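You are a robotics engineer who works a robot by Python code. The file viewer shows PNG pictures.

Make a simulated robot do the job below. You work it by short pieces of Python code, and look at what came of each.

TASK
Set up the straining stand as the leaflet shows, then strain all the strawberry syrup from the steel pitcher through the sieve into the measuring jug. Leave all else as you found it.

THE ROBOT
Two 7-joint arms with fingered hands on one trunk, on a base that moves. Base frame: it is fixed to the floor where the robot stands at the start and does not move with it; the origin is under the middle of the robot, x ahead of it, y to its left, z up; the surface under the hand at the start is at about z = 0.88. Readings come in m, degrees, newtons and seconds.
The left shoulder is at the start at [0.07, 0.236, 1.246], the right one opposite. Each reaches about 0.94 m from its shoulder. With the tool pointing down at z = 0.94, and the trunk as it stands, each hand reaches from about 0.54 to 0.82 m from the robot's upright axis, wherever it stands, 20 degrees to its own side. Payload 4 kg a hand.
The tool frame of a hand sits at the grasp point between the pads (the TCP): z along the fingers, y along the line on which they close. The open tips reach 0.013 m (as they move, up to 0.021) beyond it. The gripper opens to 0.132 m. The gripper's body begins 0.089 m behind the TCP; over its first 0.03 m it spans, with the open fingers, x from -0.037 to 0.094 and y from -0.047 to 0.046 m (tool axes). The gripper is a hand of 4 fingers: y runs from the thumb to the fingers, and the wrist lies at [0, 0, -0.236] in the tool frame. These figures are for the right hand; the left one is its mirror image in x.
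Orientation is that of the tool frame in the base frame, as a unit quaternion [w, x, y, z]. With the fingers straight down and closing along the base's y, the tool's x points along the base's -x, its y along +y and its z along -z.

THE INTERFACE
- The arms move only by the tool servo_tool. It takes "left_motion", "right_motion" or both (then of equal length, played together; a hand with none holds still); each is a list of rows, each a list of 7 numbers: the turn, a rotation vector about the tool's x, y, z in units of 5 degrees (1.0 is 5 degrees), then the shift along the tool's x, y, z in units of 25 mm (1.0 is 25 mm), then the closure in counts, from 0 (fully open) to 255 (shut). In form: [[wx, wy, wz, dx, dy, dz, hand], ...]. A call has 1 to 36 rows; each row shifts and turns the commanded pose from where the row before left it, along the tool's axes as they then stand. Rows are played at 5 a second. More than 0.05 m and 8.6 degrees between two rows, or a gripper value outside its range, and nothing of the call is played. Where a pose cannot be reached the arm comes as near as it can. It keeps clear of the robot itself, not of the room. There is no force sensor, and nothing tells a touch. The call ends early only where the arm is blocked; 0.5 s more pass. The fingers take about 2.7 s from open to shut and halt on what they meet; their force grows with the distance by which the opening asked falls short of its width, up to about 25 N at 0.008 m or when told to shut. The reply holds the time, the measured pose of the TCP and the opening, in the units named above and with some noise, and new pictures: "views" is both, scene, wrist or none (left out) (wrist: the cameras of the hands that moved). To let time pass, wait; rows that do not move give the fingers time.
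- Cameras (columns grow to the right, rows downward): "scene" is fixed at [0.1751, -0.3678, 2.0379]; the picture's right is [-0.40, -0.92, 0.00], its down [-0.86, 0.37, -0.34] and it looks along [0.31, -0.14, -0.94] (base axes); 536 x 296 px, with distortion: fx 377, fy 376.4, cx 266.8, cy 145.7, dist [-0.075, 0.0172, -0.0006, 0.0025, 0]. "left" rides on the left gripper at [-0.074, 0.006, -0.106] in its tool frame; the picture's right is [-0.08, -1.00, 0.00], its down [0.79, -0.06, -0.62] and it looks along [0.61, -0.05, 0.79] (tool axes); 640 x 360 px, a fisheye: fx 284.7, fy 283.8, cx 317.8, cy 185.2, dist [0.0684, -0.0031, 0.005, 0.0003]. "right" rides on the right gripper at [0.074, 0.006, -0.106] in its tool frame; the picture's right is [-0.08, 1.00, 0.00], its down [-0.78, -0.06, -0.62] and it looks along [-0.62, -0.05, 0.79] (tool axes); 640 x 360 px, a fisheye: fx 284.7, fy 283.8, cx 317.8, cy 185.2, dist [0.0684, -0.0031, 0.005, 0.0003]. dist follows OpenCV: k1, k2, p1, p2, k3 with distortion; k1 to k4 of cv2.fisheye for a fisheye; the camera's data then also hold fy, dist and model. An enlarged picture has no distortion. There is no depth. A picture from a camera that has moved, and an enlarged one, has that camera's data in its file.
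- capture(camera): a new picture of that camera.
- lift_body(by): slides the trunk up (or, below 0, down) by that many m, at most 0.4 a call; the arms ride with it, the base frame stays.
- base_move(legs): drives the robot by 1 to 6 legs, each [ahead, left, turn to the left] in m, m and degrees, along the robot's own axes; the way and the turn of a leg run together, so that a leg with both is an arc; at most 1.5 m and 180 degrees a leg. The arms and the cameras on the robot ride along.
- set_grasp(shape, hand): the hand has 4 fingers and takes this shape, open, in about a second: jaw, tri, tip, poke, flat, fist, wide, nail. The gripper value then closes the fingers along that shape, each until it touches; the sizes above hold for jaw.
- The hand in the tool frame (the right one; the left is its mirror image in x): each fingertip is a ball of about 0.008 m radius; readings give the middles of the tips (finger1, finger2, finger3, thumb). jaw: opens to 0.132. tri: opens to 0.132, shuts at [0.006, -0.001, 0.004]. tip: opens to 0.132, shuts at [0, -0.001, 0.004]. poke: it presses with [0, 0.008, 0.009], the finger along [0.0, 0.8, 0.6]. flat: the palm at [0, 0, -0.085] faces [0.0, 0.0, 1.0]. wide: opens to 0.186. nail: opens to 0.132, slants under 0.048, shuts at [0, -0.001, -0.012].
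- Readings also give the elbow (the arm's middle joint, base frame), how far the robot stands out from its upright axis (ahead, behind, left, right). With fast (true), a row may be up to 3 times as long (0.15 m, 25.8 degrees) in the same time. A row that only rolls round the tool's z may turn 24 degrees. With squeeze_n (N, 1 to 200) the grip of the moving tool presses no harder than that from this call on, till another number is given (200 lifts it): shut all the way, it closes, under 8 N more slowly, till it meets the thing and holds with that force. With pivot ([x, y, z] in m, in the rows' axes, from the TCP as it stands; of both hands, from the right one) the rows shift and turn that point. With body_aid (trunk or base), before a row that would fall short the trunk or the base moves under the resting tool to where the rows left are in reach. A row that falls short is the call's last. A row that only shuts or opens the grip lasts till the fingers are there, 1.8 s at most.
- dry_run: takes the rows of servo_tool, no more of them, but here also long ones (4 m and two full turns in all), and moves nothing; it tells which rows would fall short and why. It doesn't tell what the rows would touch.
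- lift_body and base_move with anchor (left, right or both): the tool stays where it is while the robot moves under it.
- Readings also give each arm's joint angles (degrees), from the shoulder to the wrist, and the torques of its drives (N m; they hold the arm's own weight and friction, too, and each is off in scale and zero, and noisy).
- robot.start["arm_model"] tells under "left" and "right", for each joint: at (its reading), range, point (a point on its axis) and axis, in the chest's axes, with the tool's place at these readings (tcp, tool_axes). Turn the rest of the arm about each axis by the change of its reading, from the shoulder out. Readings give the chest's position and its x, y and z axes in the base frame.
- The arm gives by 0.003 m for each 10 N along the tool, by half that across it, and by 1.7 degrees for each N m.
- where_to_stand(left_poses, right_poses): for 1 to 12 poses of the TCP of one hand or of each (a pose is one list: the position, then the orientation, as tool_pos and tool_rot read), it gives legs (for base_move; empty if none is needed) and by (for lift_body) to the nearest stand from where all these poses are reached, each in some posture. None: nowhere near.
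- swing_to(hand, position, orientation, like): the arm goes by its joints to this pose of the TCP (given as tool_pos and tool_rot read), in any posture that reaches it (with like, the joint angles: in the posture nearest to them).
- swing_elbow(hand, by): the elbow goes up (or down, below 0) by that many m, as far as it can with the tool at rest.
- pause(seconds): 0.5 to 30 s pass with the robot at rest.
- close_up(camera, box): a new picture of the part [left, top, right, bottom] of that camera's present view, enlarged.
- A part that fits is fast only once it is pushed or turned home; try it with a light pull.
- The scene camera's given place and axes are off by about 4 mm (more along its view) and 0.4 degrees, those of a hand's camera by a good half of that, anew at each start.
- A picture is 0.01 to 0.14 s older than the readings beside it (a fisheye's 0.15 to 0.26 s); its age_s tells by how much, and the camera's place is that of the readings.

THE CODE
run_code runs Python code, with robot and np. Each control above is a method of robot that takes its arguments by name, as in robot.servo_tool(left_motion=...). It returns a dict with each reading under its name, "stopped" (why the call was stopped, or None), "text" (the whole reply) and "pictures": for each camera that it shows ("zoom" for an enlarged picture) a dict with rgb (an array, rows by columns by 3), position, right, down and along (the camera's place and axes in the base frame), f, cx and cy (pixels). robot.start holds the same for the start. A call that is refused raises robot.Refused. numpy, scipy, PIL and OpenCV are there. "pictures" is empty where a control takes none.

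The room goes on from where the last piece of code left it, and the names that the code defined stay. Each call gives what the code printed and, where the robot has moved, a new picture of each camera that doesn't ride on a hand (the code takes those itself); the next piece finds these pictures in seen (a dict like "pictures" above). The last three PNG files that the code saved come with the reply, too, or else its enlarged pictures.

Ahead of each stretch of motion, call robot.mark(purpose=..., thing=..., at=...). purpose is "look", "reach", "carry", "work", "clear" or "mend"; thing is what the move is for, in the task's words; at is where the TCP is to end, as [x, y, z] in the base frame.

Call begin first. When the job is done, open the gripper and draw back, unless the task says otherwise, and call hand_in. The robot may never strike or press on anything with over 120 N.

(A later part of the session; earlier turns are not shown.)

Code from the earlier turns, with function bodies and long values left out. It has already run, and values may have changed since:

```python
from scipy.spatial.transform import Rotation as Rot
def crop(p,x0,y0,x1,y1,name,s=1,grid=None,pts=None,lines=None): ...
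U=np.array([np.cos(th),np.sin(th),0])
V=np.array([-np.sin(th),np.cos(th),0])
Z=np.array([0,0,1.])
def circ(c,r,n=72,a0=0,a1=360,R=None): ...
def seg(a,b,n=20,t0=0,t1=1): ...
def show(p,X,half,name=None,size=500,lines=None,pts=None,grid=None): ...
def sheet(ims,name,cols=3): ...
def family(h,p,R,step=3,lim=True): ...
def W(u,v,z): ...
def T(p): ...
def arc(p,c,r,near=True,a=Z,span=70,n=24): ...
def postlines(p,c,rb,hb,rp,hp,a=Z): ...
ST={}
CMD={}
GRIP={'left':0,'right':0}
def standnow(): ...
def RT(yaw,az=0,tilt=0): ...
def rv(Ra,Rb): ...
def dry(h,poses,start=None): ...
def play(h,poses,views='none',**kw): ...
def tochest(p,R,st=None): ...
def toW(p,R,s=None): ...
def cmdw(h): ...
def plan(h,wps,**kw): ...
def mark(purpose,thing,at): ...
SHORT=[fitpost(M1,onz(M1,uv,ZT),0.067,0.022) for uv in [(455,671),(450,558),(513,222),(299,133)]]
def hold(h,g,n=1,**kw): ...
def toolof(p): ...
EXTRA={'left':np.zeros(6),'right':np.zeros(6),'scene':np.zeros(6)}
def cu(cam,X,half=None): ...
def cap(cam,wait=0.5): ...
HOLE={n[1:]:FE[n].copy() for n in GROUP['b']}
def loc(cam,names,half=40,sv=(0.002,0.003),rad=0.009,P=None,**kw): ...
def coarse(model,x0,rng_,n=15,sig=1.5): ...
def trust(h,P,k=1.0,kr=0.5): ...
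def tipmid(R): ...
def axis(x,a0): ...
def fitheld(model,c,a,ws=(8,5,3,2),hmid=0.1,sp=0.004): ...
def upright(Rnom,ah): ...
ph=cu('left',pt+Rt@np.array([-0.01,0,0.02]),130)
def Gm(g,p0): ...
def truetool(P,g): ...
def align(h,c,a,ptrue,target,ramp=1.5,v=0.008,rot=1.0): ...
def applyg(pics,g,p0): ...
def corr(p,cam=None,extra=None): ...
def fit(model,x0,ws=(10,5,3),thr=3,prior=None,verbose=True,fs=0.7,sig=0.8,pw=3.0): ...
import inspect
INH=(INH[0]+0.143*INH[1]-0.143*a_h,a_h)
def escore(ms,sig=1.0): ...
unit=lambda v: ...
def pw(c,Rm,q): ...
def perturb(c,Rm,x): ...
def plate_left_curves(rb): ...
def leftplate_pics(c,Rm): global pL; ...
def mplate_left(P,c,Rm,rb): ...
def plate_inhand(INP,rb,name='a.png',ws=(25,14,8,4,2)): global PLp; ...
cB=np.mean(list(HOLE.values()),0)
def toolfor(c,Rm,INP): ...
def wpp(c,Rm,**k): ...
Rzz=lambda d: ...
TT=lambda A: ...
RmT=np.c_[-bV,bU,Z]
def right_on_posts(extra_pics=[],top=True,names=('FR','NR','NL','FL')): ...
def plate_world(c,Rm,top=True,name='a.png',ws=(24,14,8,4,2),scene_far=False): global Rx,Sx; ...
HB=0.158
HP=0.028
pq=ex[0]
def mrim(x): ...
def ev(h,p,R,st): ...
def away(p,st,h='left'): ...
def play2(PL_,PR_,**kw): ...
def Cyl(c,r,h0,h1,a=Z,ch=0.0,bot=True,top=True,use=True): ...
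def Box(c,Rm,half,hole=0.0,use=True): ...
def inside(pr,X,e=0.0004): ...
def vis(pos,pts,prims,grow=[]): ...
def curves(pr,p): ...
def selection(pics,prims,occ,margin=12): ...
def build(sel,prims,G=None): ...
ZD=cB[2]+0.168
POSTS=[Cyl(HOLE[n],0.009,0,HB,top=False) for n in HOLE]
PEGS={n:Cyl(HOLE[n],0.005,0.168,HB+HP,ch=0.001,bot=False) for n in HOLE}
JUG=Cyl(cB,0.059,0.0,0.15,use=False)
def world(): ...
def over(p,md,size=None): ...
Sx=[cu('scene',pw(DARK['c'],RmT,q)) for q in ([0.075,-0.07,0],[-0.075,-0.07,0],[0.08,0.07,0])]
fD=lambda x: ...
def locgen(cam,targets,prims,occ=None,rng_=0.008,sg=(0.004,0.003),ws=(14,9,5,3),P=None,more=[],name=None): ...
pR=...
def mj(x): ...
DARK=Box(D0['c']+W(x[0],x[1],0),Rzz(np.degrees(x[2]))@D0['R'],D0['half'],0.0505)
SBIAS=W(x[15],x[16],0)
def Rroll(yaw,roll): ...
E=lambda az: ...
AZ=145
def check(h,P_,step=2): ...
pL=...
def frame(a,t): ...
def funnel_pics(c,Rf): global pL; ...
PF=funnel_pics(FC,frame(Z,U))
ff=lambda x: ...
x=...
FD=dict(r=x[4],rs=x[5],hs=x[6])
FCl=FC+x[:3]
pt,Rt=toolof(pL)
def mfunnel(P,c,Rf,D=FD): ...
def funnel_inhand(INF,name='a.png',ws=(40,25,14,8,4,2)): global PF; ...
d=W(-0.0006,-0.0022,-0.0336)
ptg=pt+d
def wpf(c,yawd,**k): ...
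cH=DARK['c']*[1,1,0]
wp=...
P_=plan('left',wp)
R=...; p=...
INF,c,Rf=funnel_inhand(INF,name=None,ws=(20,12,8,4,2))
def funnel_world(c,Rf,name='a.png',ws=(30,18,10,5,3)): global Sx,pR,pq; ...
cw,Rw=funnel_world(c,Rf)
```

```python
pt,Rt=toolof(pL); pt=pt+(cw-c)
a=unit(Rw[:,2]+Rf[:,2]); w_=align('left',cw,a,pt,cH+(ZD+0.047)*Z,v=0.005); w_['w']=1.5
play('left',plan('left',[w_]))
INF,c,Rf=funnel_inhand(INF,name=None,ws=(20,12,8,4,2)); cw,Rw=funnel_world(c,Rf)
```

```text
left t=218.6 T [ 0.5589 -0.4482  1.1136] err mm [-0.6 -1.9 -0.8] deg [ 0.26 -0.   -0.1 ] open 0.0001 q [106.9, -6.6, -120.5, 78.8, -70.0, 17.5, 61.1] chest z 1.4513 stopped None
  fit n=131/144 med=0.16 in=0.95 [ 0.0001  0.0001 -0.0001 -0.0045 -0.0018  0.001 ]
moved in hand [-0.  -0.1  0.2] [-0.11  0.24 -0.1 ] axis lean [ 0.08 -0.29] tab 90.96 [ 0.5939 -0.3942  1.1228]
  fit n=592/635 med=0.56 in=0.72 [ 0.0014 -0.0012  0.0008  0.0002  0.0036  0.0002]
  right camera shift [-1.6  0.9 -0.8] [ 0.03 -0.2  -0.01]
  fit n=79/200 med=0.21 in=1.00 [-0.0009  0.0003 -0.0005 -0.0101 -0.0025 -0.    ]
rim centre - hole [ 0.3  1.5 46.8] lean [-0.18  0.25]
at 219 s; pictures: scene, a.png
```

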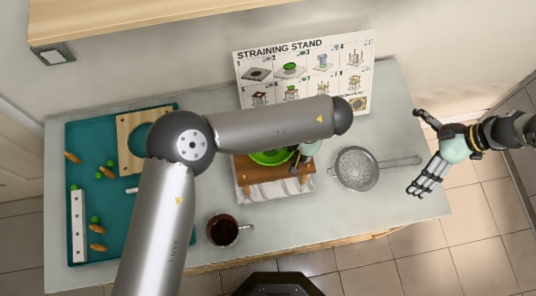

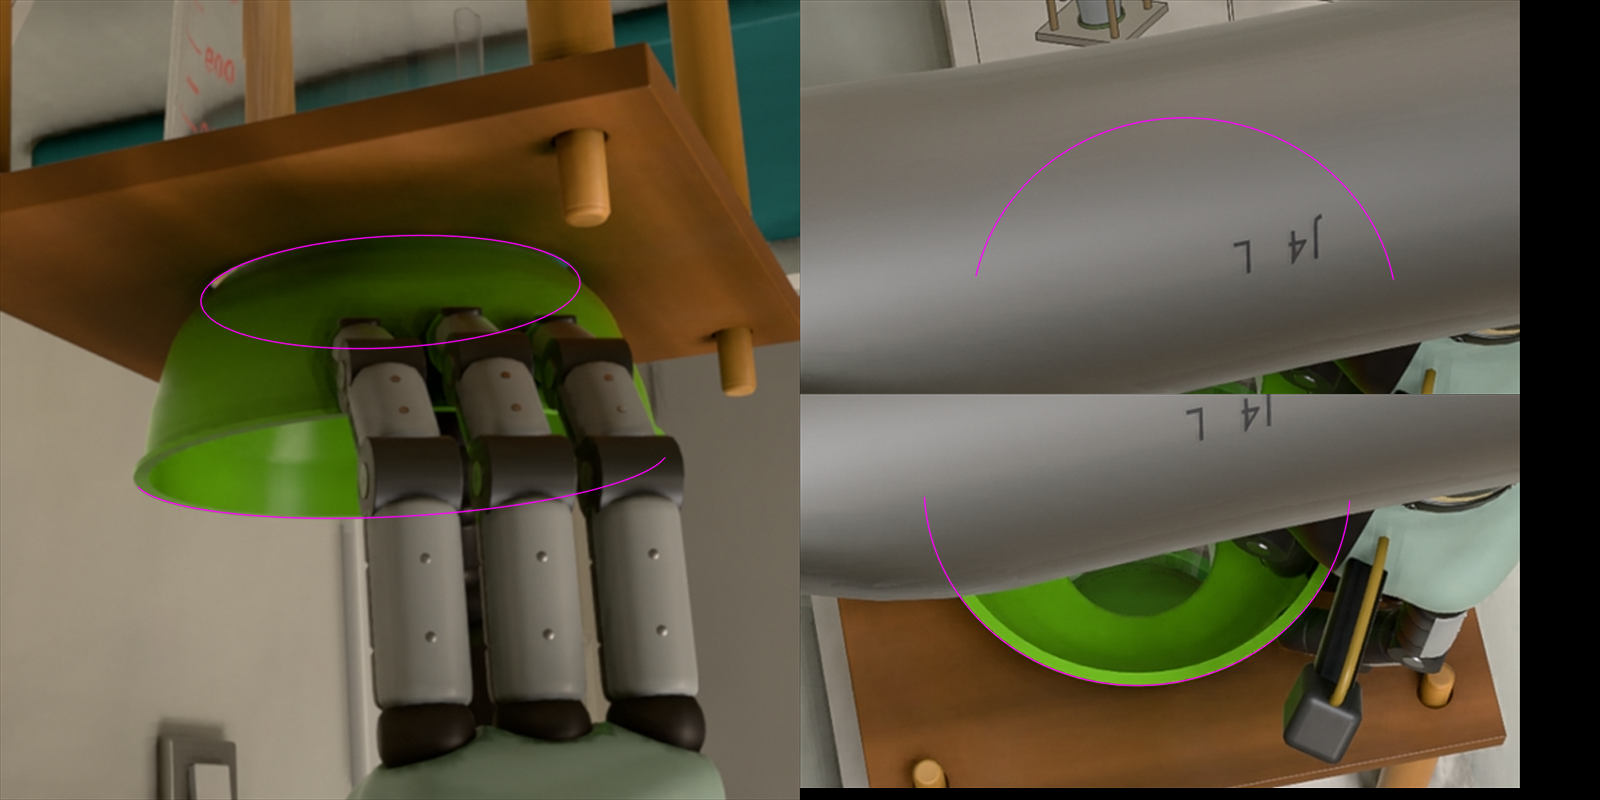

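```python
play('left',plan('left',[dict(d=W(-0.0004,-0.0012,-0.0045),v=0.002)]))
INF,c,Rf=funnel_inhand(INF,name=None,ws=(20,12,8,4,2)); cw,Rw=funnel_world(c,Rf)
```

```text
left t=219.6 T [ 0.5595 -0.4491  1.1098] err mm [ 0.4 -1.6 -0.1] deg [ 0.37 -0.02 -0.1 ] open 0.0001 q [106.4, -6.8, -120.8, 78.5, -69.8, 17.3, 61.0] chest z 1.4513 stopped None
  fit n=133/144 med=0.15 in=0.94 [-0.     -0.0001  0.0001  0.0017 -0.0152  0.0077]
moved in hand [ 0.   0.  -0.1] [ 0.69  0.46 -0.53] axis lean [-0.79 -0.67] tab 91.3 [ 0.5943 -0.3943  1.1203]
  fit n=585/635 med=0.57 in=0.71 [ 0.0013 -0.0014  0.0006  0.0003  0.0037 -0.0001]
  right camera shift [-1.6  1.1 -0.6] [ 0.03 -0.21  0.01]
  fit n=80/200 med=0.21 in=1.00 [-0.002  -0.0009 -0.0001  0.0018 -0.0043 -0.    ]
rim centre - hole [-0.2  0.  44.7] lean [-1.01 -0.82]
at 220 s; pictures: scene, a.png
```

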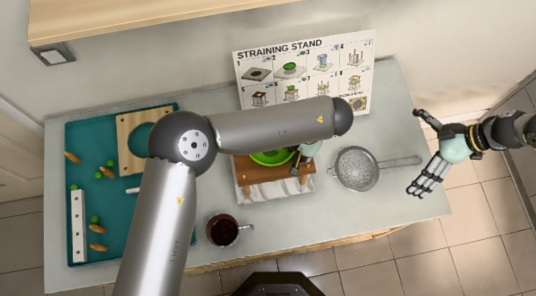

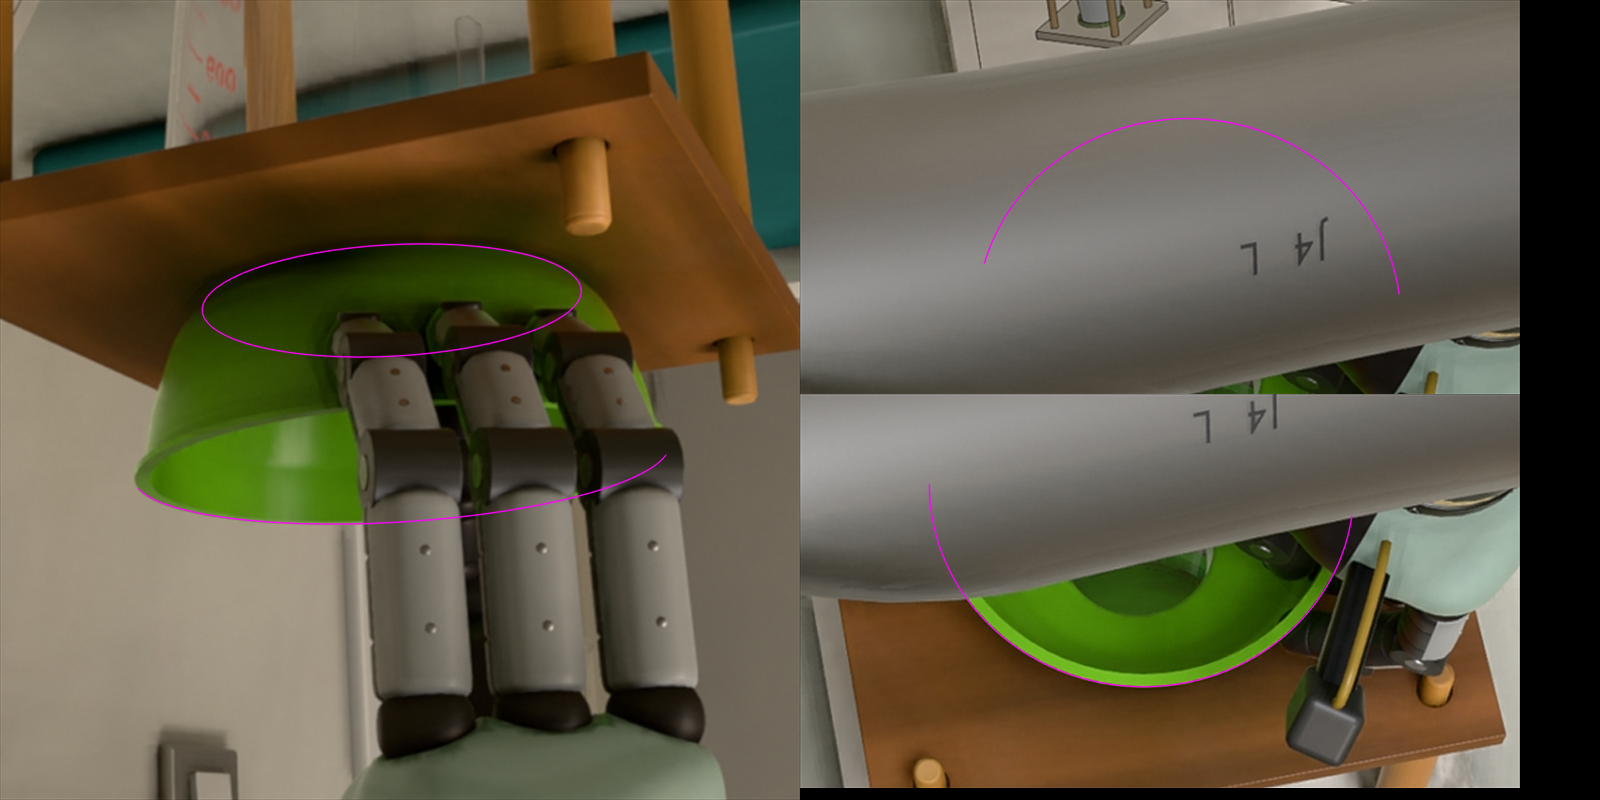

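```python
st=standnow(); print(st)
def low2(p,R):
    Q=family('left',*tochest(p,R,st),step=1.5); Q=Q[(Q[:,2]<-40)&(Q[:,1]<100)&(Q[:,0]>20)&(Q[:,5]>-60)]
    return None if len(Q)==0 else (Q[Q[:,1].argmin()].round(0),Q[Q[:,1].argmax()].round(0))
for i in (0,1):
    for dz in (0.057,0.10):
        for az,tl in ((0,0),(200,8),(200,15),(270,10)):
            print(i,dz,az,tl,low2(SHORT[i]+dz*Z,RT(180,az,tl)))
for i in (2,3):
    print(i,[(y,tl,ev('left',SHORT[i]+0.057*Z,RT(y,y+180,tl),st)) for y in (170,190,205) for tl in (10,14,18)])
for n in HOLE:
    print(n,[(y,tl,ev('left',HOLE[n]+0.25*Z,RT(y,y+180,tl),st)) for y in (130,155,180) for tl in (0,14)])
```

```text
[  0.0217  -0.3248 -10.3      1.4513]
0 0.057 0 0 (array([  83.,   88., -121.,  102.,  -52.,   -8.,   22.]), array([  83.,   88., -121.,  102.,  -52.,   -8.,   22.]))
0 0.057 200 8 (array([ 100.,   81., -142.,   95.,  -54.,    4.,   23.]), array([ 50.,  84., -83.,  94., -63.,  -1.,  18.]))
0 0.057 200 15 (array([  99.,   74., -145.,   88.,  -55.,   14.,   23.]), array([ 59.,  79., -92.,  85., -70.,   6.,  16.]))
0 0.057 270 10 None
0 0.1 0 0 (array([ 32.,  93., -64., 107., -58.,  -7.,  23.]), array([  98.,   93., -127.,  106.,  -62.,   -8.,   22.]))
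0 0.1 200 8 (array([ 106.,   86., -137.,   99.,  -65.,    2.,   22.]), array([ 54.,  87., -82.,  98., -69.,  -0.,  20.]))
0 0.1 200 15 (array([ 110.,   78., -146.,   92.,  -64.,   13.,   22.]), array([ 67.,  82., -95.,  90., -75.,   6.,  17.]))
0 0.1 270 10 (array([  68.,   94., -100.,  101.,  -56.,    6.,   16.]), array([ 116.,   97., -142.,  100.,  -63.,    2.,   12.]))
1 0.057 0 0 (array([ 104.,   77., -147.,   94.,  -47.,    1.,   26.]), array([ 51.,  81., -82.,  92., -59.,  -6.,  18.]))
1 0.057 200 8 (array([ 101.,   70., -146.,   86.,  -50.,   12.,   26.]), array([ 59.,  76., -89.,  82., -67.,   1.,  16.]))
1 0.057 200 15 (array([  97.,   64., -146.,   78.,  -52.,   23.,   24.]), array([ 64.,  70., -93.,  72., -73.,   8.,  11.]))
1 0.057 270 10 (array([ 102.,   79., -146.,   88.,  -43.,   13.,   20.]), array([ 62.,  83., -97.,  87., -53.,   8.,  14.]))
1 0.1 0 0 (array([ 102.,   83., -133.,   97.,  -59.,   -2.,   23.]), array([ 51.,  85., -76.,  96., -65.,  -6.,  20.]))
1 0.1 200 8 (array([ 28.,  75., -42.,  84., -83.,  -7.,  12.]), array([ 65.,  79., -89.,  87., -73.,   2.,  17.]))
1 0.1 200 15 (array([ 103.,   69., -143.,   81.,  -61.,   21.,   22.]), array([ 69.,  74., -93.,  77., -79.,   8.,  12.]))
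1 0.1 270 10 (array([ 112.,   85., -144.,   92.,  -55.,   10.,   17.]), array([ 55.,  87., -82.,  91., -60.,   7.,  14.]))
2 [(170, 10, '35/229/  11'), (170, 14, '39/242/   9'), (170, 18, '43/258/   8'), (190, 10, '34/224/  32'), (190, 14, '37/234/  32'), (190, 18, '40/247/  30'), (205, 10, '33/219/  48'), (205, 14, '35/227/  48'), (205, 18, '37/237/  48')]
3 [(170, 10, ' 0/236/  24'), (170, 14, '12/237/  14'), (170, 18, '19/250/   9'), (190, 10, ' 6/224/  36'), (190, 14, '17/228/  29'), (190, 18, '25/243/  24'), (205, 10, ' 6/218/  50'), (205, 14, '17/220/  42'), (205, 18, '26/232/  39')]
FL [(130, 0, '19/ 13/  20'), (130, 14, '26/ 38/  23'), (155, 0, '18/ 12/  44'), (155, 14, '24/ 50/  51'), (180, 0, '19/ 13/  69'), (180, 14, '22/ 58/  80')]
FR [(130, 0, ' 2/ 46/  26'), (130, 14, '23/ 44/  27'), (155, 0, ' 3/ 46/  51'), (155, 14, '20/ 59/  54'), (180, 0, ' 3/ 46/  77'), (180, 14, '14/ 65/  77')]
NR [(130, 0, '18/145/  48'), (130, 14, '27/172/  56'), (155, 0, '18/146/  72'), (155, 14, '23/185/  83'), (180, 0, '18/145/  98'), (180, 14, '17/197/ 108')]
NL [(130, 0, '23/138/  45'), (130, 14, '23/164/  45'), (155, 0, '21/139/  71'), (155, 14, '22/183/  77'), (180, 0, '22/138/  95'), (180, 14, '23/187/ 105')]
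at 220 s; pictures: none, as the robot has not moved
```

```python
SB_,SP_,SG=0.067,0.022,0.053
p,R=CMD['left']; p1=p+0.0012*Z
mark('clear','funnel',cmdw('left')[0]+0.05*Z)
play('left',[(p1,R,255),(p1,R,255),(p1,R,235),(p1,R,200)]+plan('left',[dict(d=0.045*Z,v=0.02,g=190)],start=(p1,R),g0=200))
Rp=RT(195,15,16)
def hover_short(c,Rp,via,g=178):
    gp=c+SG*Z-tipmid(Rp)
    return plan('left',via+[dict(p=gp+W(-0.012,-0.02,0.078),R=Rp,g=g,b=0.02),dict(p=gp+0.054*Z,v=0.02)]),gp
P_,gp=hover_short(SHORT[3],Rp,[dict(p=W(0.575,-0.30,1.175),R=RT(155,340,4),g=178,b=0.06),dict(p=W(0.64,0.0,1.10),R=RT(180,0,12),b=0.1)])
check('left',P_); r=dry('left',P_)
mark('reach','short post',gp)
if 'every row' in r['text']:
    play('left',P_)
    pL=loc('left',['lNL','lFL','lNR','lFR']); crop(pL,0,0,640,360,'b.png',2,lines=postlines(pL,SHORT[3],SB_,SP_) if False else [circ(SHORT[3],0.009),circ(SHORT[3]+SB_*Z,0.009),circ(SHORT[3]+(SB_+SP_)*Z,0.004)])
```

```text
left t=223.2 T [ 0.5578 -0.4501  1.1579] err mm [-1.3 -2.6  1.8] deg [ 0.26 -0.   -0.1 ] open 0.0323 q [111.0, -6.0, -118.7, 80.0, -72.1, 20.8, 60.7] chest z 1.4544 stopped None
[(17, 130), (22, 113), (20, 95), (19, 86), (18, 82), (18, 83), (22, 91), (24, 115), (29, 158), (33, 202), (30, 216), (30, 216)]
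every row is in reach
left t=228.5 T [0.7224 0.2172 0.9968] err mm [-0.8 -1.7  0.3] deg [0.23 0.19 0.21] open 0.0384 q [85.7, 59.2, -122.2, 51.2, -44.3, 12.5, 27.6] chest z 1.4508 stopped None
  lFL [2.1 1.3] 0.0118 0.39 ok
 loc left 1 [-0.9 -1.3 -1.   0.8 -0.9  0.5] cost 1.1
at 229 s; pictures: scene, b.png
```

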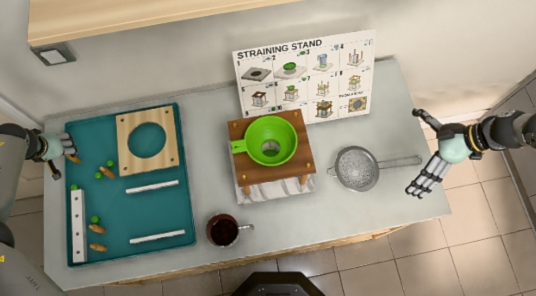

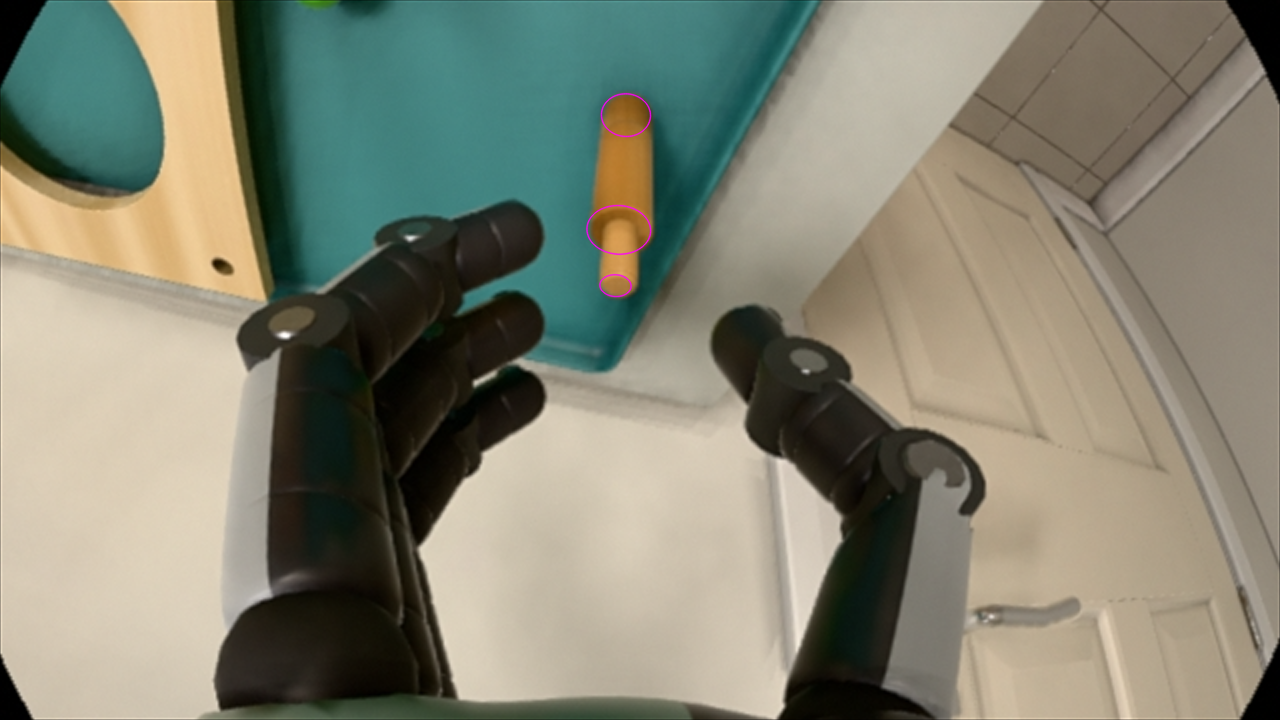

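```python
PLh=pL
cF,RF=funnel_world(cH+(ZD+0.0445)*Z,frame(Z,V),name='b.png',ws=(14,8,5,3))
c0=SHORT[3].copy(); pp=cu('left',c0+0.045*Z,62); ps=cu('scene',c0+0.04*Z)
def ShortP(c,a=Z,sb=None,sp=None):
    sb=SB_ if sb is None else sb; sp=SP_ if sp is None else sp
    return [Cyl(c,0.009,0,sb,a,top=True),Cyl(c,0.005,sb,sb+sp,a,ch=0.001,bot=True)]
sel=selection([pp],ShortP(c0),ShortP(c0))
m_=lambda x:build(sel,ShortP(c0+W(x[0],x[1],x[2]),Z,x[3],x[4]))+[(pp,arc(pp,c0+W(x[0],x[1],x[2]+x[3]),0.009,True,Z,80,20))]
x=fit(m_,[0,0,0,SB_,SP_],(16,10,5,3),thr=1.2,prior=lambda x:[x[2]/0.001]); print(x*1000)
sheet([over(pp,m_(x))],'a.png')
```

```text
fit n=592/628 med=0.62 in=0.68 [ 0.0005 -0.0003  0.0004 -0.0002  0.0025  0.0004]
  right camera shift [-0.5  0.2 -0.4] [ 0.04 -0.14 -0.02]
  fit n=198/200 med=0.18 in=0.92 [ 0.0001  0.0001 -0.      0.0037 -0.0124 -0.    ]
rim centre - hole [ 0.   0.1 44.5] lean [-0.65 -0.36]
Traceback (most recent call last):
  File "code162", line 9, in <module>
    x=fit(m_,[0,0,0,SB_,SP_],(16,10,5,3),thr=1.2,prior=lambda x:[x[2]/0.001]); print(x*1000)
  File "code93", line 10, in fit
    x=least_squares(res,x,x_scale=1e-3,max_nfev=25).x
      ~~~~~~~~~~~~~^^^^^^^^^^^^^^^^^^^^^^^^^^^^^^^^
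  File "code93", line 8, in res
    r=raw(x); r=np.sign(r)*f_*np.sqrt(np.log1p((r/f_)**2))
  File "code93", line 6, in raw
    def raw(x): return np.concatenate([np.sum((proj(m[0],m[1])-e)*n,1)[ok] for m,(e,n,ok) in zip(model(x),E)])
                                               ~~~~~~~~~~~~~~~^~
ValueError: operands could not be broadcast together with shapes (17,2) (18,2)
at 229 s; pictures: b.png
```

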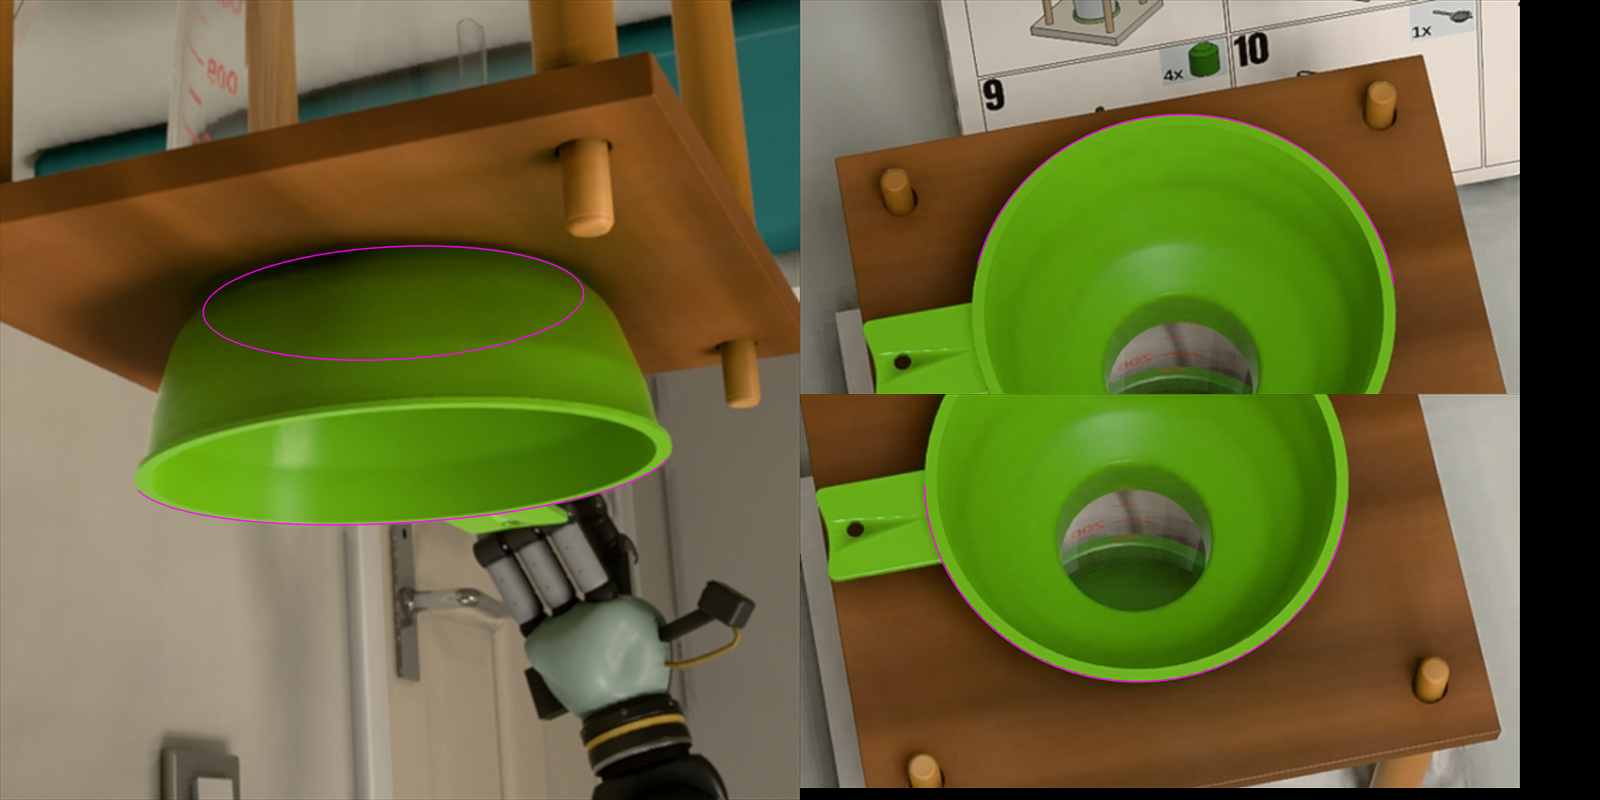

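```python
exec(inspect.getsource(curves).replace("n=int(np.clip((h1-h0)/0.0012,8,60))","n=pr.get('n') or int(np.clip((h1-h0)/0.0012,8,60))"))
def ShortP(c,a=Z,sb=None,sp=None):
    sb=SB_ if sb is None else sb; sp=SP_ if sp is None else sp
    return [dict(Cyl(c,0.009,0,sb,a,top=True),n=50),dict(Cyl(c,0.005,sb,sb+sp,a,ch=0.001,bot=True),n=16)]
FUN=[Cyl(cF,0.069,-0.02,0.0,use=False),Cyl(cF,0.058,-0.045,-0.02,use=False),Box(cF+0.085*V-0.002*Z,RmT,[0.018,0.016,0.003],use=False)]
PLACED=[]
def world(): return POSTS+list(PEGS.values())+[DARK,JUG]+FUN+PLACED
sel=selection([pp],ShortP(c0),ShortP(c0))
x=fit(m_,[0,0,0,SB_,SP_],(16,10,5,3),thr=1.2,prior=lambda x:[x[2]/0.001]); print(x*1000)
sheet([over(pp,m_(x))],'a.png')
```

```text
fit n=209/216 med=0.27 in=0.95 [ 0.0003  0.0012 -0.0008  0.0682  0.0216]
[ 0.3119  1.2067 -0.8031 68.1949 21.6411]
at 229 s; pictures: a.png
```

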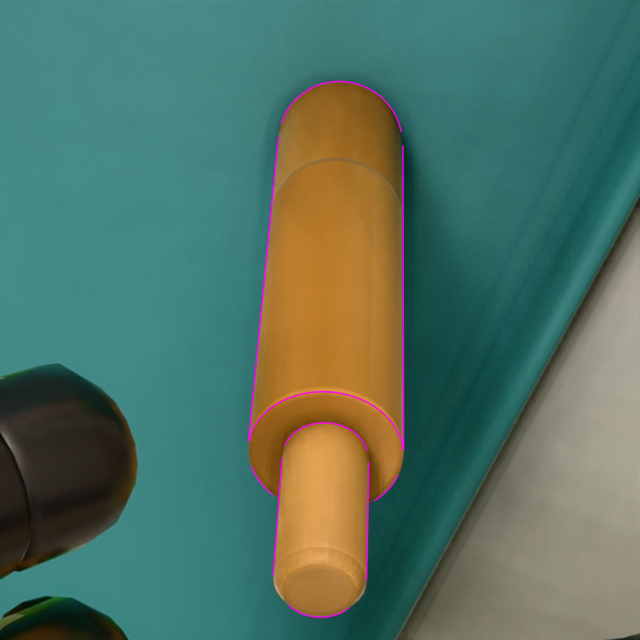

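```python
SB_,SP_=0.068,0.022
def fit_standing(p,c0,partf,rng_=0.006,sz=0.001,ws=(12,8,4,2)):
    sel=selection([p],partf(c0),partf(c0)); m_=lambda x:build(sel,partf(c0+x[:3]))
    x=coarse(m_,[0,0,0],rng_,int(2*rng_/0.0005)|1,sig=2.0); x=fit(m_,x,ws,thr=1.2,prior=lambda x:[x[2]/sz]); return c0+x,m_(x)
def descend_on(c,Rp,partf,hg,half1,half2,hv,g=None):
    """post or cap standing at c: centre on it, go down, look again; gives the last shift"""
    global pL,INH
    pp=cu('left',c+hv*Z,half1); pp['extra']=pL['extra'].copy(); corr(pp); c1,m1=fit_standing(pp,c,partf); print('seen',(T(c1-c)*1000).round(1)); trust('left',pL)
    gp=c1+hg*Z-tipmid(Rp); z0=cmdw('left')[0][2]-gp[2]
    play('left',plan('left',[dict(p=gp+0.7*z0*Z,R=Rp,v=0.02,b=0.005),dict(p=gp,v=0.018,g=g or GRIP['left'])]))
    pL=cap('left'); pt,Rt=toolof(pL); c0=pt+tipmid(Rt)-hg*Z; p2=cu('left',c0+hv*Z,half2); c2,m2=fit_standing(p2,c0,partf,0.004,0.002)
    print('off at the bottom',(T(c2-c0)*1000).round(1)); sheet([over(pp,m1),over(p2,m2)],'a.png',2)
    dd=c2-c0; INH=(Rt.T@(c2-pt-dd),Rt.T@Z); return dd
dd=descend_on(SHORT[3],Rp,ShortP,SG,62,100,0.05)
```

```text
fit n=193/196 med=0.27 in=0.88 [ 0.0007  0.0011 -0.0009]
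seen [ 0.4  1.2 -0.9]
 trust [-1.3  1.9 -1.1] [0.15 0.   0.03]
left t=230.1 T [0.7253 0.2173 0.9432] err mm [ 1.7 -2.8  1.7] deg [0.13 0.16 0.08] open 0.0384 q [76.1, 53.3, -120.8, 41.1, -38.1, 16.6, 28.8] chest z 1.4507 stopped None
  fit n=180/196 med=0.23 in=0.93 [-0.0007  0.0007 -0.0018]
off at the bottom [-0.9  0.5 -1.8]
at 230 s; pictures: scene, a.png
```

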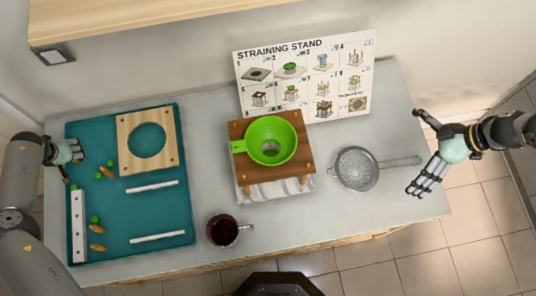

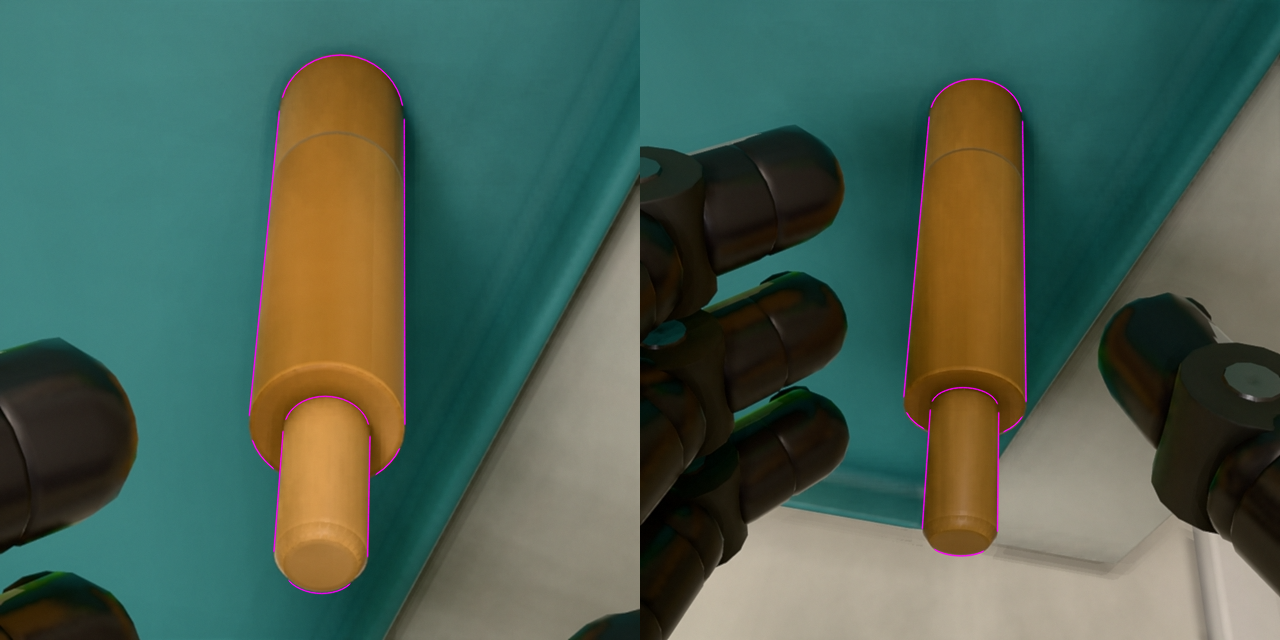

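```python
def fingers_occ(pt,Rt):
    out=[]; tips=np.array(ST['left_fingertips'])
    for k,t in enumerate(tips):
        s=1 if k<3 else -1; a=Rt@unit([0,s*0.75,-0.66]); out.append(Cyl(pt+Rt@t,0.0098,-0.0088,0.045,a,use=False))
    return out
def part_inhand(partf,hg,half,name='a.png',search=True,ws=(10,6,4,2),wt=None):
    global pL,ph,INH
    pL=cap('left'); pt,Rt=toolof(pL); ph=cu('left',pt+Rt@np.array([-0.003,0,0.008]),half); c,a=pt+Rt@INH[0],Rt@INH[1]; occ=fingers_occ(pt,Rt)
    for it in range(2):
        sel=selection([ph],partf(c,a),partf(c,a)+occ); md=lambda c,a:[m+(wt,) for m in build(sel,partf(c,a))]
        if search and it==0:
            best=(-1,None)
            for ty in np.radians(np.arange(-9,9.1,1)):
                for tx in np.radians((-3,0,3)):
                    aa=unit(a+ty*Rt[:,1]+tx*Rt[:,0])
                    for dy in np.arange(-0.003,0.0031,0.0005):
                        cc=c+hg*a+dy*Rt[:,1]-hg*aa; s=escore(md(cc,aa),2.0)
                        if s>best[0]: best=(s,cc,aa)
            c,a=best[1:]
        c,a=fitheld(md,c,a,((16,)+ws) if it==0 else ws[1:],hmid=hg,sp=0.0015)
    new=(Rt.T@(c-pt),Rt.T@a); print('moved in hand mm',((new[0]+hg*new[1]-INH[0]-hg*INH[1])*1000).round(1),'deg',np.degrees(new[1]-INH[1]).round(1)); INH=new
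    if name: sheet([over(ph,md(c,a))],name)
    return c,a
p,R=CMD['left']
play('left',[(p+dd,R,205),(p+dd,R,255)],squeeze_n=14); hold('left',255,3)
mark('carry','short post',HOLE['FR']+(0.168+SG)*Z)
play('left',plan('left',[dict(d=0.025*Z,v=0.012)])); print(ST['left_fingertips'])
c,a=part_inhand(ShortP,SG,100)
```

```text
left t=231.7 T [0.7223 0.2169 0.9411] err mm [-0.5 -3.7  1.4] deg [0.23 0.19 0.21] open 0.0093 q [75.9, 53.6, -120.7, 41.5, -37.9, 16.3, 28.8] chest z 1.4507 stopped None
left t=232.5 T [0.7222 0.2168 0.941 ] err mm [-0.6 -3.8  1.3] deg [0.23 0.19 0.21] open 0.0082 q [75.8, 53.6, -120.7, 41.5, -37.9, 16.3, 28.8] chest z 1.4507 stopped None
left t=234.0 T [0.7227 0.2146 0.9655] err mm [-0.1 -6.   0.8] deg [0.23 0.19 0.21] open 0.0059 q [80.1, 56.4, -120.4, 46.2, -41.3, 14.0, 27.8] chest z 1.4507 stopped None
[[-0.0228, -0.0007, 0.0022], [-0.0002, 0.0154, 0.0068], [0.0224, 0.0003, 0.0027], [0.0004, -0.0151, 0.0023]]
  fit n=109/112 med=0.33 in=0.90 [0.7586 0.0607 0.9626 0.0381 0.0061]
  fit n=110/112 med=0.31 in=0.92 [ 0.7588  0.0607  0.9624  0.0023 -0.    ]
moved in hand mm [ 2.   0.4 -0.1] deg [2.1 5.7 1. ]
at 234 s; pictures: scene, a.png
```

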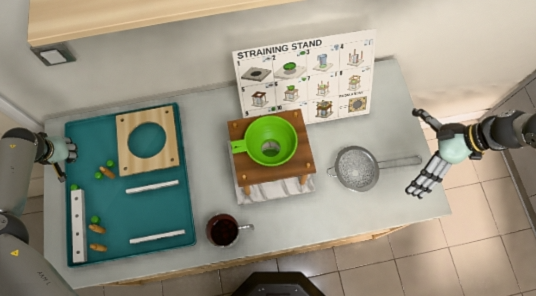

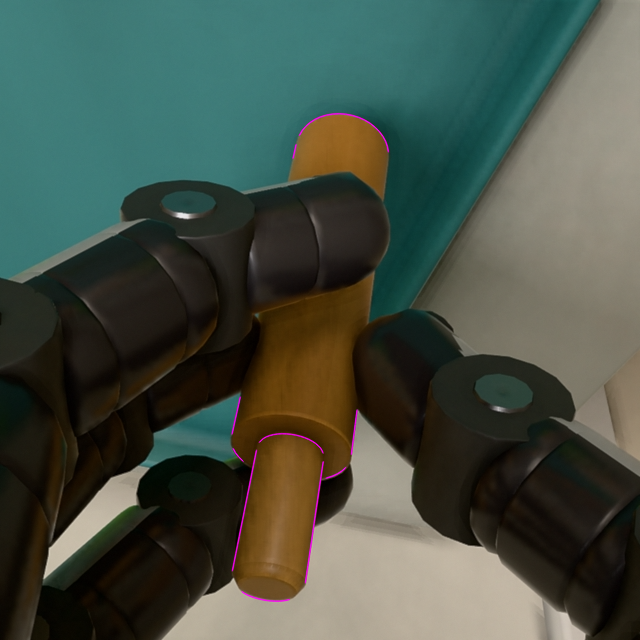

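```python
def carry_part(target,Rnom,via,lift=0.05,last=0.025,v=0.04):
    """target: where the part's bottom is to hover"""
    Rh=upright(Rnom,INH[1]); ph_=target-Rh@INH[0]; R0=cmdw('left')[1]; n=len(via)
    wp=[dict(d=lift*Z,b=0.03,v=0.03)]+[dict(p=q,R=R0@Rot.from_rotvec(rv(R0,Rh)*(i+1)/n).as_matrix(),b=0.07,v=v) for i,q in enumerate(via)]+[dict(p=ph_+last*Z,v=0.03,b=0.012),dict(p=ph_,v=0.014)]
    P_=plan('left',wp); check('left',P_); r=dry('left',P_)
    if 'every row' in r['text']: play('left',P_); print(ST['left_fingertips'])
def measure(partf,hg,tgt,pegtop,half,statL,statR,use_scene=False,search=True,name='a.png',wt=None,useR=True):
    """pose of the held part against the stand; tgt: peg's top centre"""
    global pL,pR,ph,MD
    EXTRA['left']=np.zeros(6); c,a=part_inhand(partf,hg,half,name=None,search=search,wt=wt); pt,Rt=toolof(pL)
    Wd=world(); occ=Wd+partf(c,a)+fingers_occ(pt,Rt)
    pL,picsL,_,gL,_=locgen('left',statL,Wd,occ,rng_=0.006,P=pL,sg=(0.003,0.003)); applyg([ph],gL,pL['position']+gL[:3])
    pt,Rt=toolof(pL); c,a=pt+Rt@INH[0],Rt@INH[1]; print(' left only: bottom - peg top',(T(c-tgt)*1000).round(2),'lean',np.degrees(T(a)[:2]).round(2))
    occ=Wd+partf(c,a)+fingers_occ(pt,Rt)
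    pR,picsR,ex,gR,_=locgen('right',statR,Wd,occ,rng_=0.003,more=[(tgt+0.02*Z,26)]); pq=ex[0]; picsR=picsR+[pq]
    ps=cu('scene',tgt+0.01*Z); picsS=[ps] if use_scene else []
    sL,sR,sS=[selection(P,Wd,occ) for P in (picsL,picsR,picsS)]; hL,hR,hS=[selection(P,partf(c,a),occ) for P in ([ph,picsL[0]],[pq] if useR else [],picsS)]
    p0L,p0R=pL['position'].copy(),pR['position'].copy(); m0=c+hg*a
    if useR:
        e=unit(p0L-tgt); ts=np.arange(-0.004,0.004,0.0002); t=ts[np.argmax([escore(build(hR,partf(c+t*e,a))) for t in ts])]
    else: t=0; e=Z
    def parts(x): aa=axis(x[3:5],a); return m0+x[:3]-hg*aa,aa
    def model(x):
        cc,aa=parts(x); GL,GR=Gm(x[5:11],p0L),Gm(x[11:17],p0R); P=partf(cc,aa); w=lambda ms:[m+(wt,) for m in ms]
        return build(sL,Wd,GL)+build(sR,Wd,GR)+w(build(hL,P,GL))+w(build(hR,P,GR))+w(build(hS,P,lambda q:q+SBIAS))
    x0=np.zeros(17); x0[:3]=t*e; x0[5:8]=-t*e
    x=fit(model,x0,(7,4,2),thr=1.2,prior=lambda x:np.r_[x[:3]/0.004,x[3:5]/0.03,x[5:8]/0.002,x[8:11]/0.003,x[11:14]/0.001,x[14:17]/0.002],verbose=False)
    c,a=parts(x); MD=md=model(x); print('JOINT: bottom - peg top',(T(c-tgt)*1000).round(2),'lean',np.degrees(T(a)[:2]).round(2),'ray',round(t*1000,1))
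    sheet([over(ph,md,530),over(picsL[0],md,530),over(pq,md,530)]+[over(p,md,530) for p in picsL[1:2]+picsR[:1]]+[show(ps,tgt+0.01*Z,60,size=530,lines=[m[1] for m in md if m[0] is ps]+[circ(tgt,0.005)])],name,3)
    return c,a,truetool(pL,x[5:11])[0]
PT={n:HOLE[n]+(HB+HP)*Z for n in HOLE}
carry_part(PT['FR']+0.009*Z,RT(150,330,16),[W(0.65,0.02,1.13),W(0.60,-0.24,1.205),W(0.635,-0.42,1.205)],lift=0.04,last=0.035)
pL=cap('left'); pR=cap('right',0); sheet([crop(pL,0,0,640,360,None,1.6),crop(pR,0,0,640,360,None,1.6)],'b.png',1)
```

```text
Traceback (most recent call last):
  File "code166", line 5, in carry_part
    P_=plan('left',wp); check('left',P_); r=dry('left',P_)
                        ~~~~~^^^^^^^^^^^
  File "code153", line 6, in check
    p,R=toW(q[0],q[1]); m,qq=bm(h,*tochest(p,R,st),'A',free7=False); out.append((int(m),int(1000*shelfgap(armw(h,qq,st)[2])) if qq is not None else None))
                                                                                                          ~~~~^^^^^^^^^
  File "code47", line 5, in armw
    s=standnow() if st is None else st; p,R,P,A=fk2(h,q); Q=Rz(s[2]+TH); o=W(s[0],s[1],s[3]); return Q@p+o,Q@R,P@Q.T+o
                                                ~~~^^^^^
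  File "code12", line 11, in fk2
    p=R@PT[i]+t; a=R@ax[i]; P.append(p);A.append(a)
        ~~^^^
KeyError: 0
at 234 s; pictures: none, as the robot has not moved
```

```python
PEGTOP=PT
PT=np.array([[0,0,0],[0,0,0],[0,0,0],[0.031,0,-0.3473],[0,0,-0.6275],[0,0,-0.706],[0,0,-0.761]])
carry_part(PEGTOP['FR']+0.009*Z,RT(150,330,16),[W(0.65,0.02,1.13),W(0.60,-0.24,1.205),W(0.635,-0.42,1.205)],lift=0.04,last=0.035)
pL=cap('left'); pR=cap('right',0); sheet([crop(pL,0,0,640,360,None,1.6),crop(pR,0,0,640,360,None,1.6)],'b.png',1)
```

```text
[(28, 223), (32, 188), (27, 141), (23, 103), (21, 86), (19, 89), (19, 96), (23, 108), (25, 99), (27, 84), (28, 69), (29, 54), (28, 59), (29, 60)]
every row is in reach
left t=240.4 T [ 0.666  -0.4806  1.1598] err mm [ 0.7 -4.6  1.5] deg [ 0.07 -0.18 -0.07] open 0.0045 q [100.9, 9.0, -106.8, 75.4, -61.3, 3.9, 49.9] chest z 1.4507 stopped None
[[-0.0235, -0.0018, 0.002], [-0.0002, 0.0146, 0.0067], [0.0232, -0.0016, 0.0021], [0.0006, -0.0148, 0.003]]
at 240 s; pictures: scene, b.png
```

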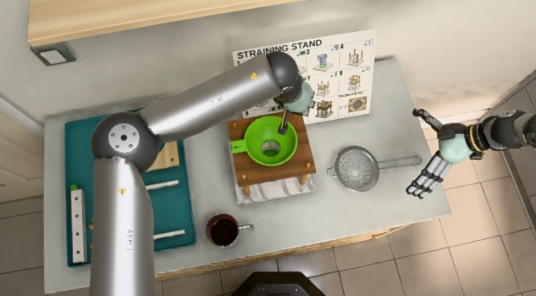

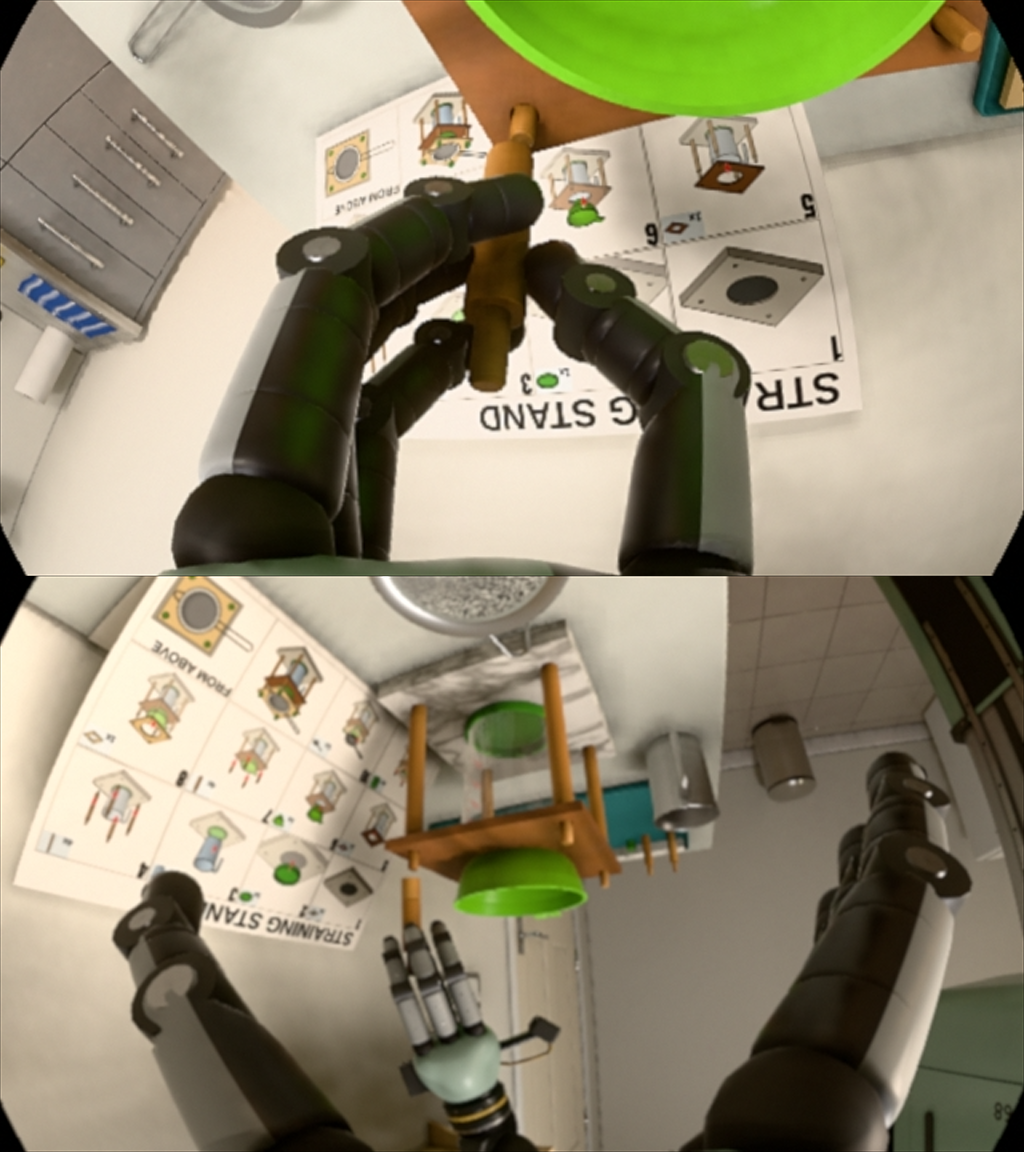

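```python
tg=PEGTOP['FR']
sRight=[(HOLE['NR']+0.168*Z,36),(HOLE['FR']+0.15*Z,36),(HOLE['FR']+0.02*Z,30)]
sLeft=[(tg-0.01*Z,55),(PEGTOP['FL']-0.012*Z,40)]
c,a,pt=measure(ShortP,SG,tg,None,100,sLeft,sRight)
```

```text
fit n=101/109 med=0.25 in=0.86 [ 0.5537 -0.6085  1.158  -0.0114  0.0089]
  fit n=103/110 med=0.35 in=0.91 [ 0.5535 -0.6083  1.1582 -0.0031  0.003 ]
moved in hand mm [-0.8 -1.  -0.6] deg [-1.  -2.9 -0.5]
  fit n=131/138 med=0.21 in=0.93 [ 0.002   0.003   0.0012  0.0015  0.0002 -0.0006]
  left camera shift [-1.3 -3.3 -1.2] [-0.08 -0.03  0.03]
 left only: bottom - peg top [ 0.33 -3.54 10.78] lean [0.32 3.08]
  fit n=601/631 med=0.60 in=0.70 [ 0.0002  0.0003  0.001  -0.0008  0.0031  0.0011]
  right camera shift [-0.1 -0.3 -1. ] [ 0.08 -0.16 -0.07]
JOINT: bottom - peg top [ 0.33 -3.54 10.75] lean [0.37 3.03] ray -0.2
at 240 s; pictures: a.png
```

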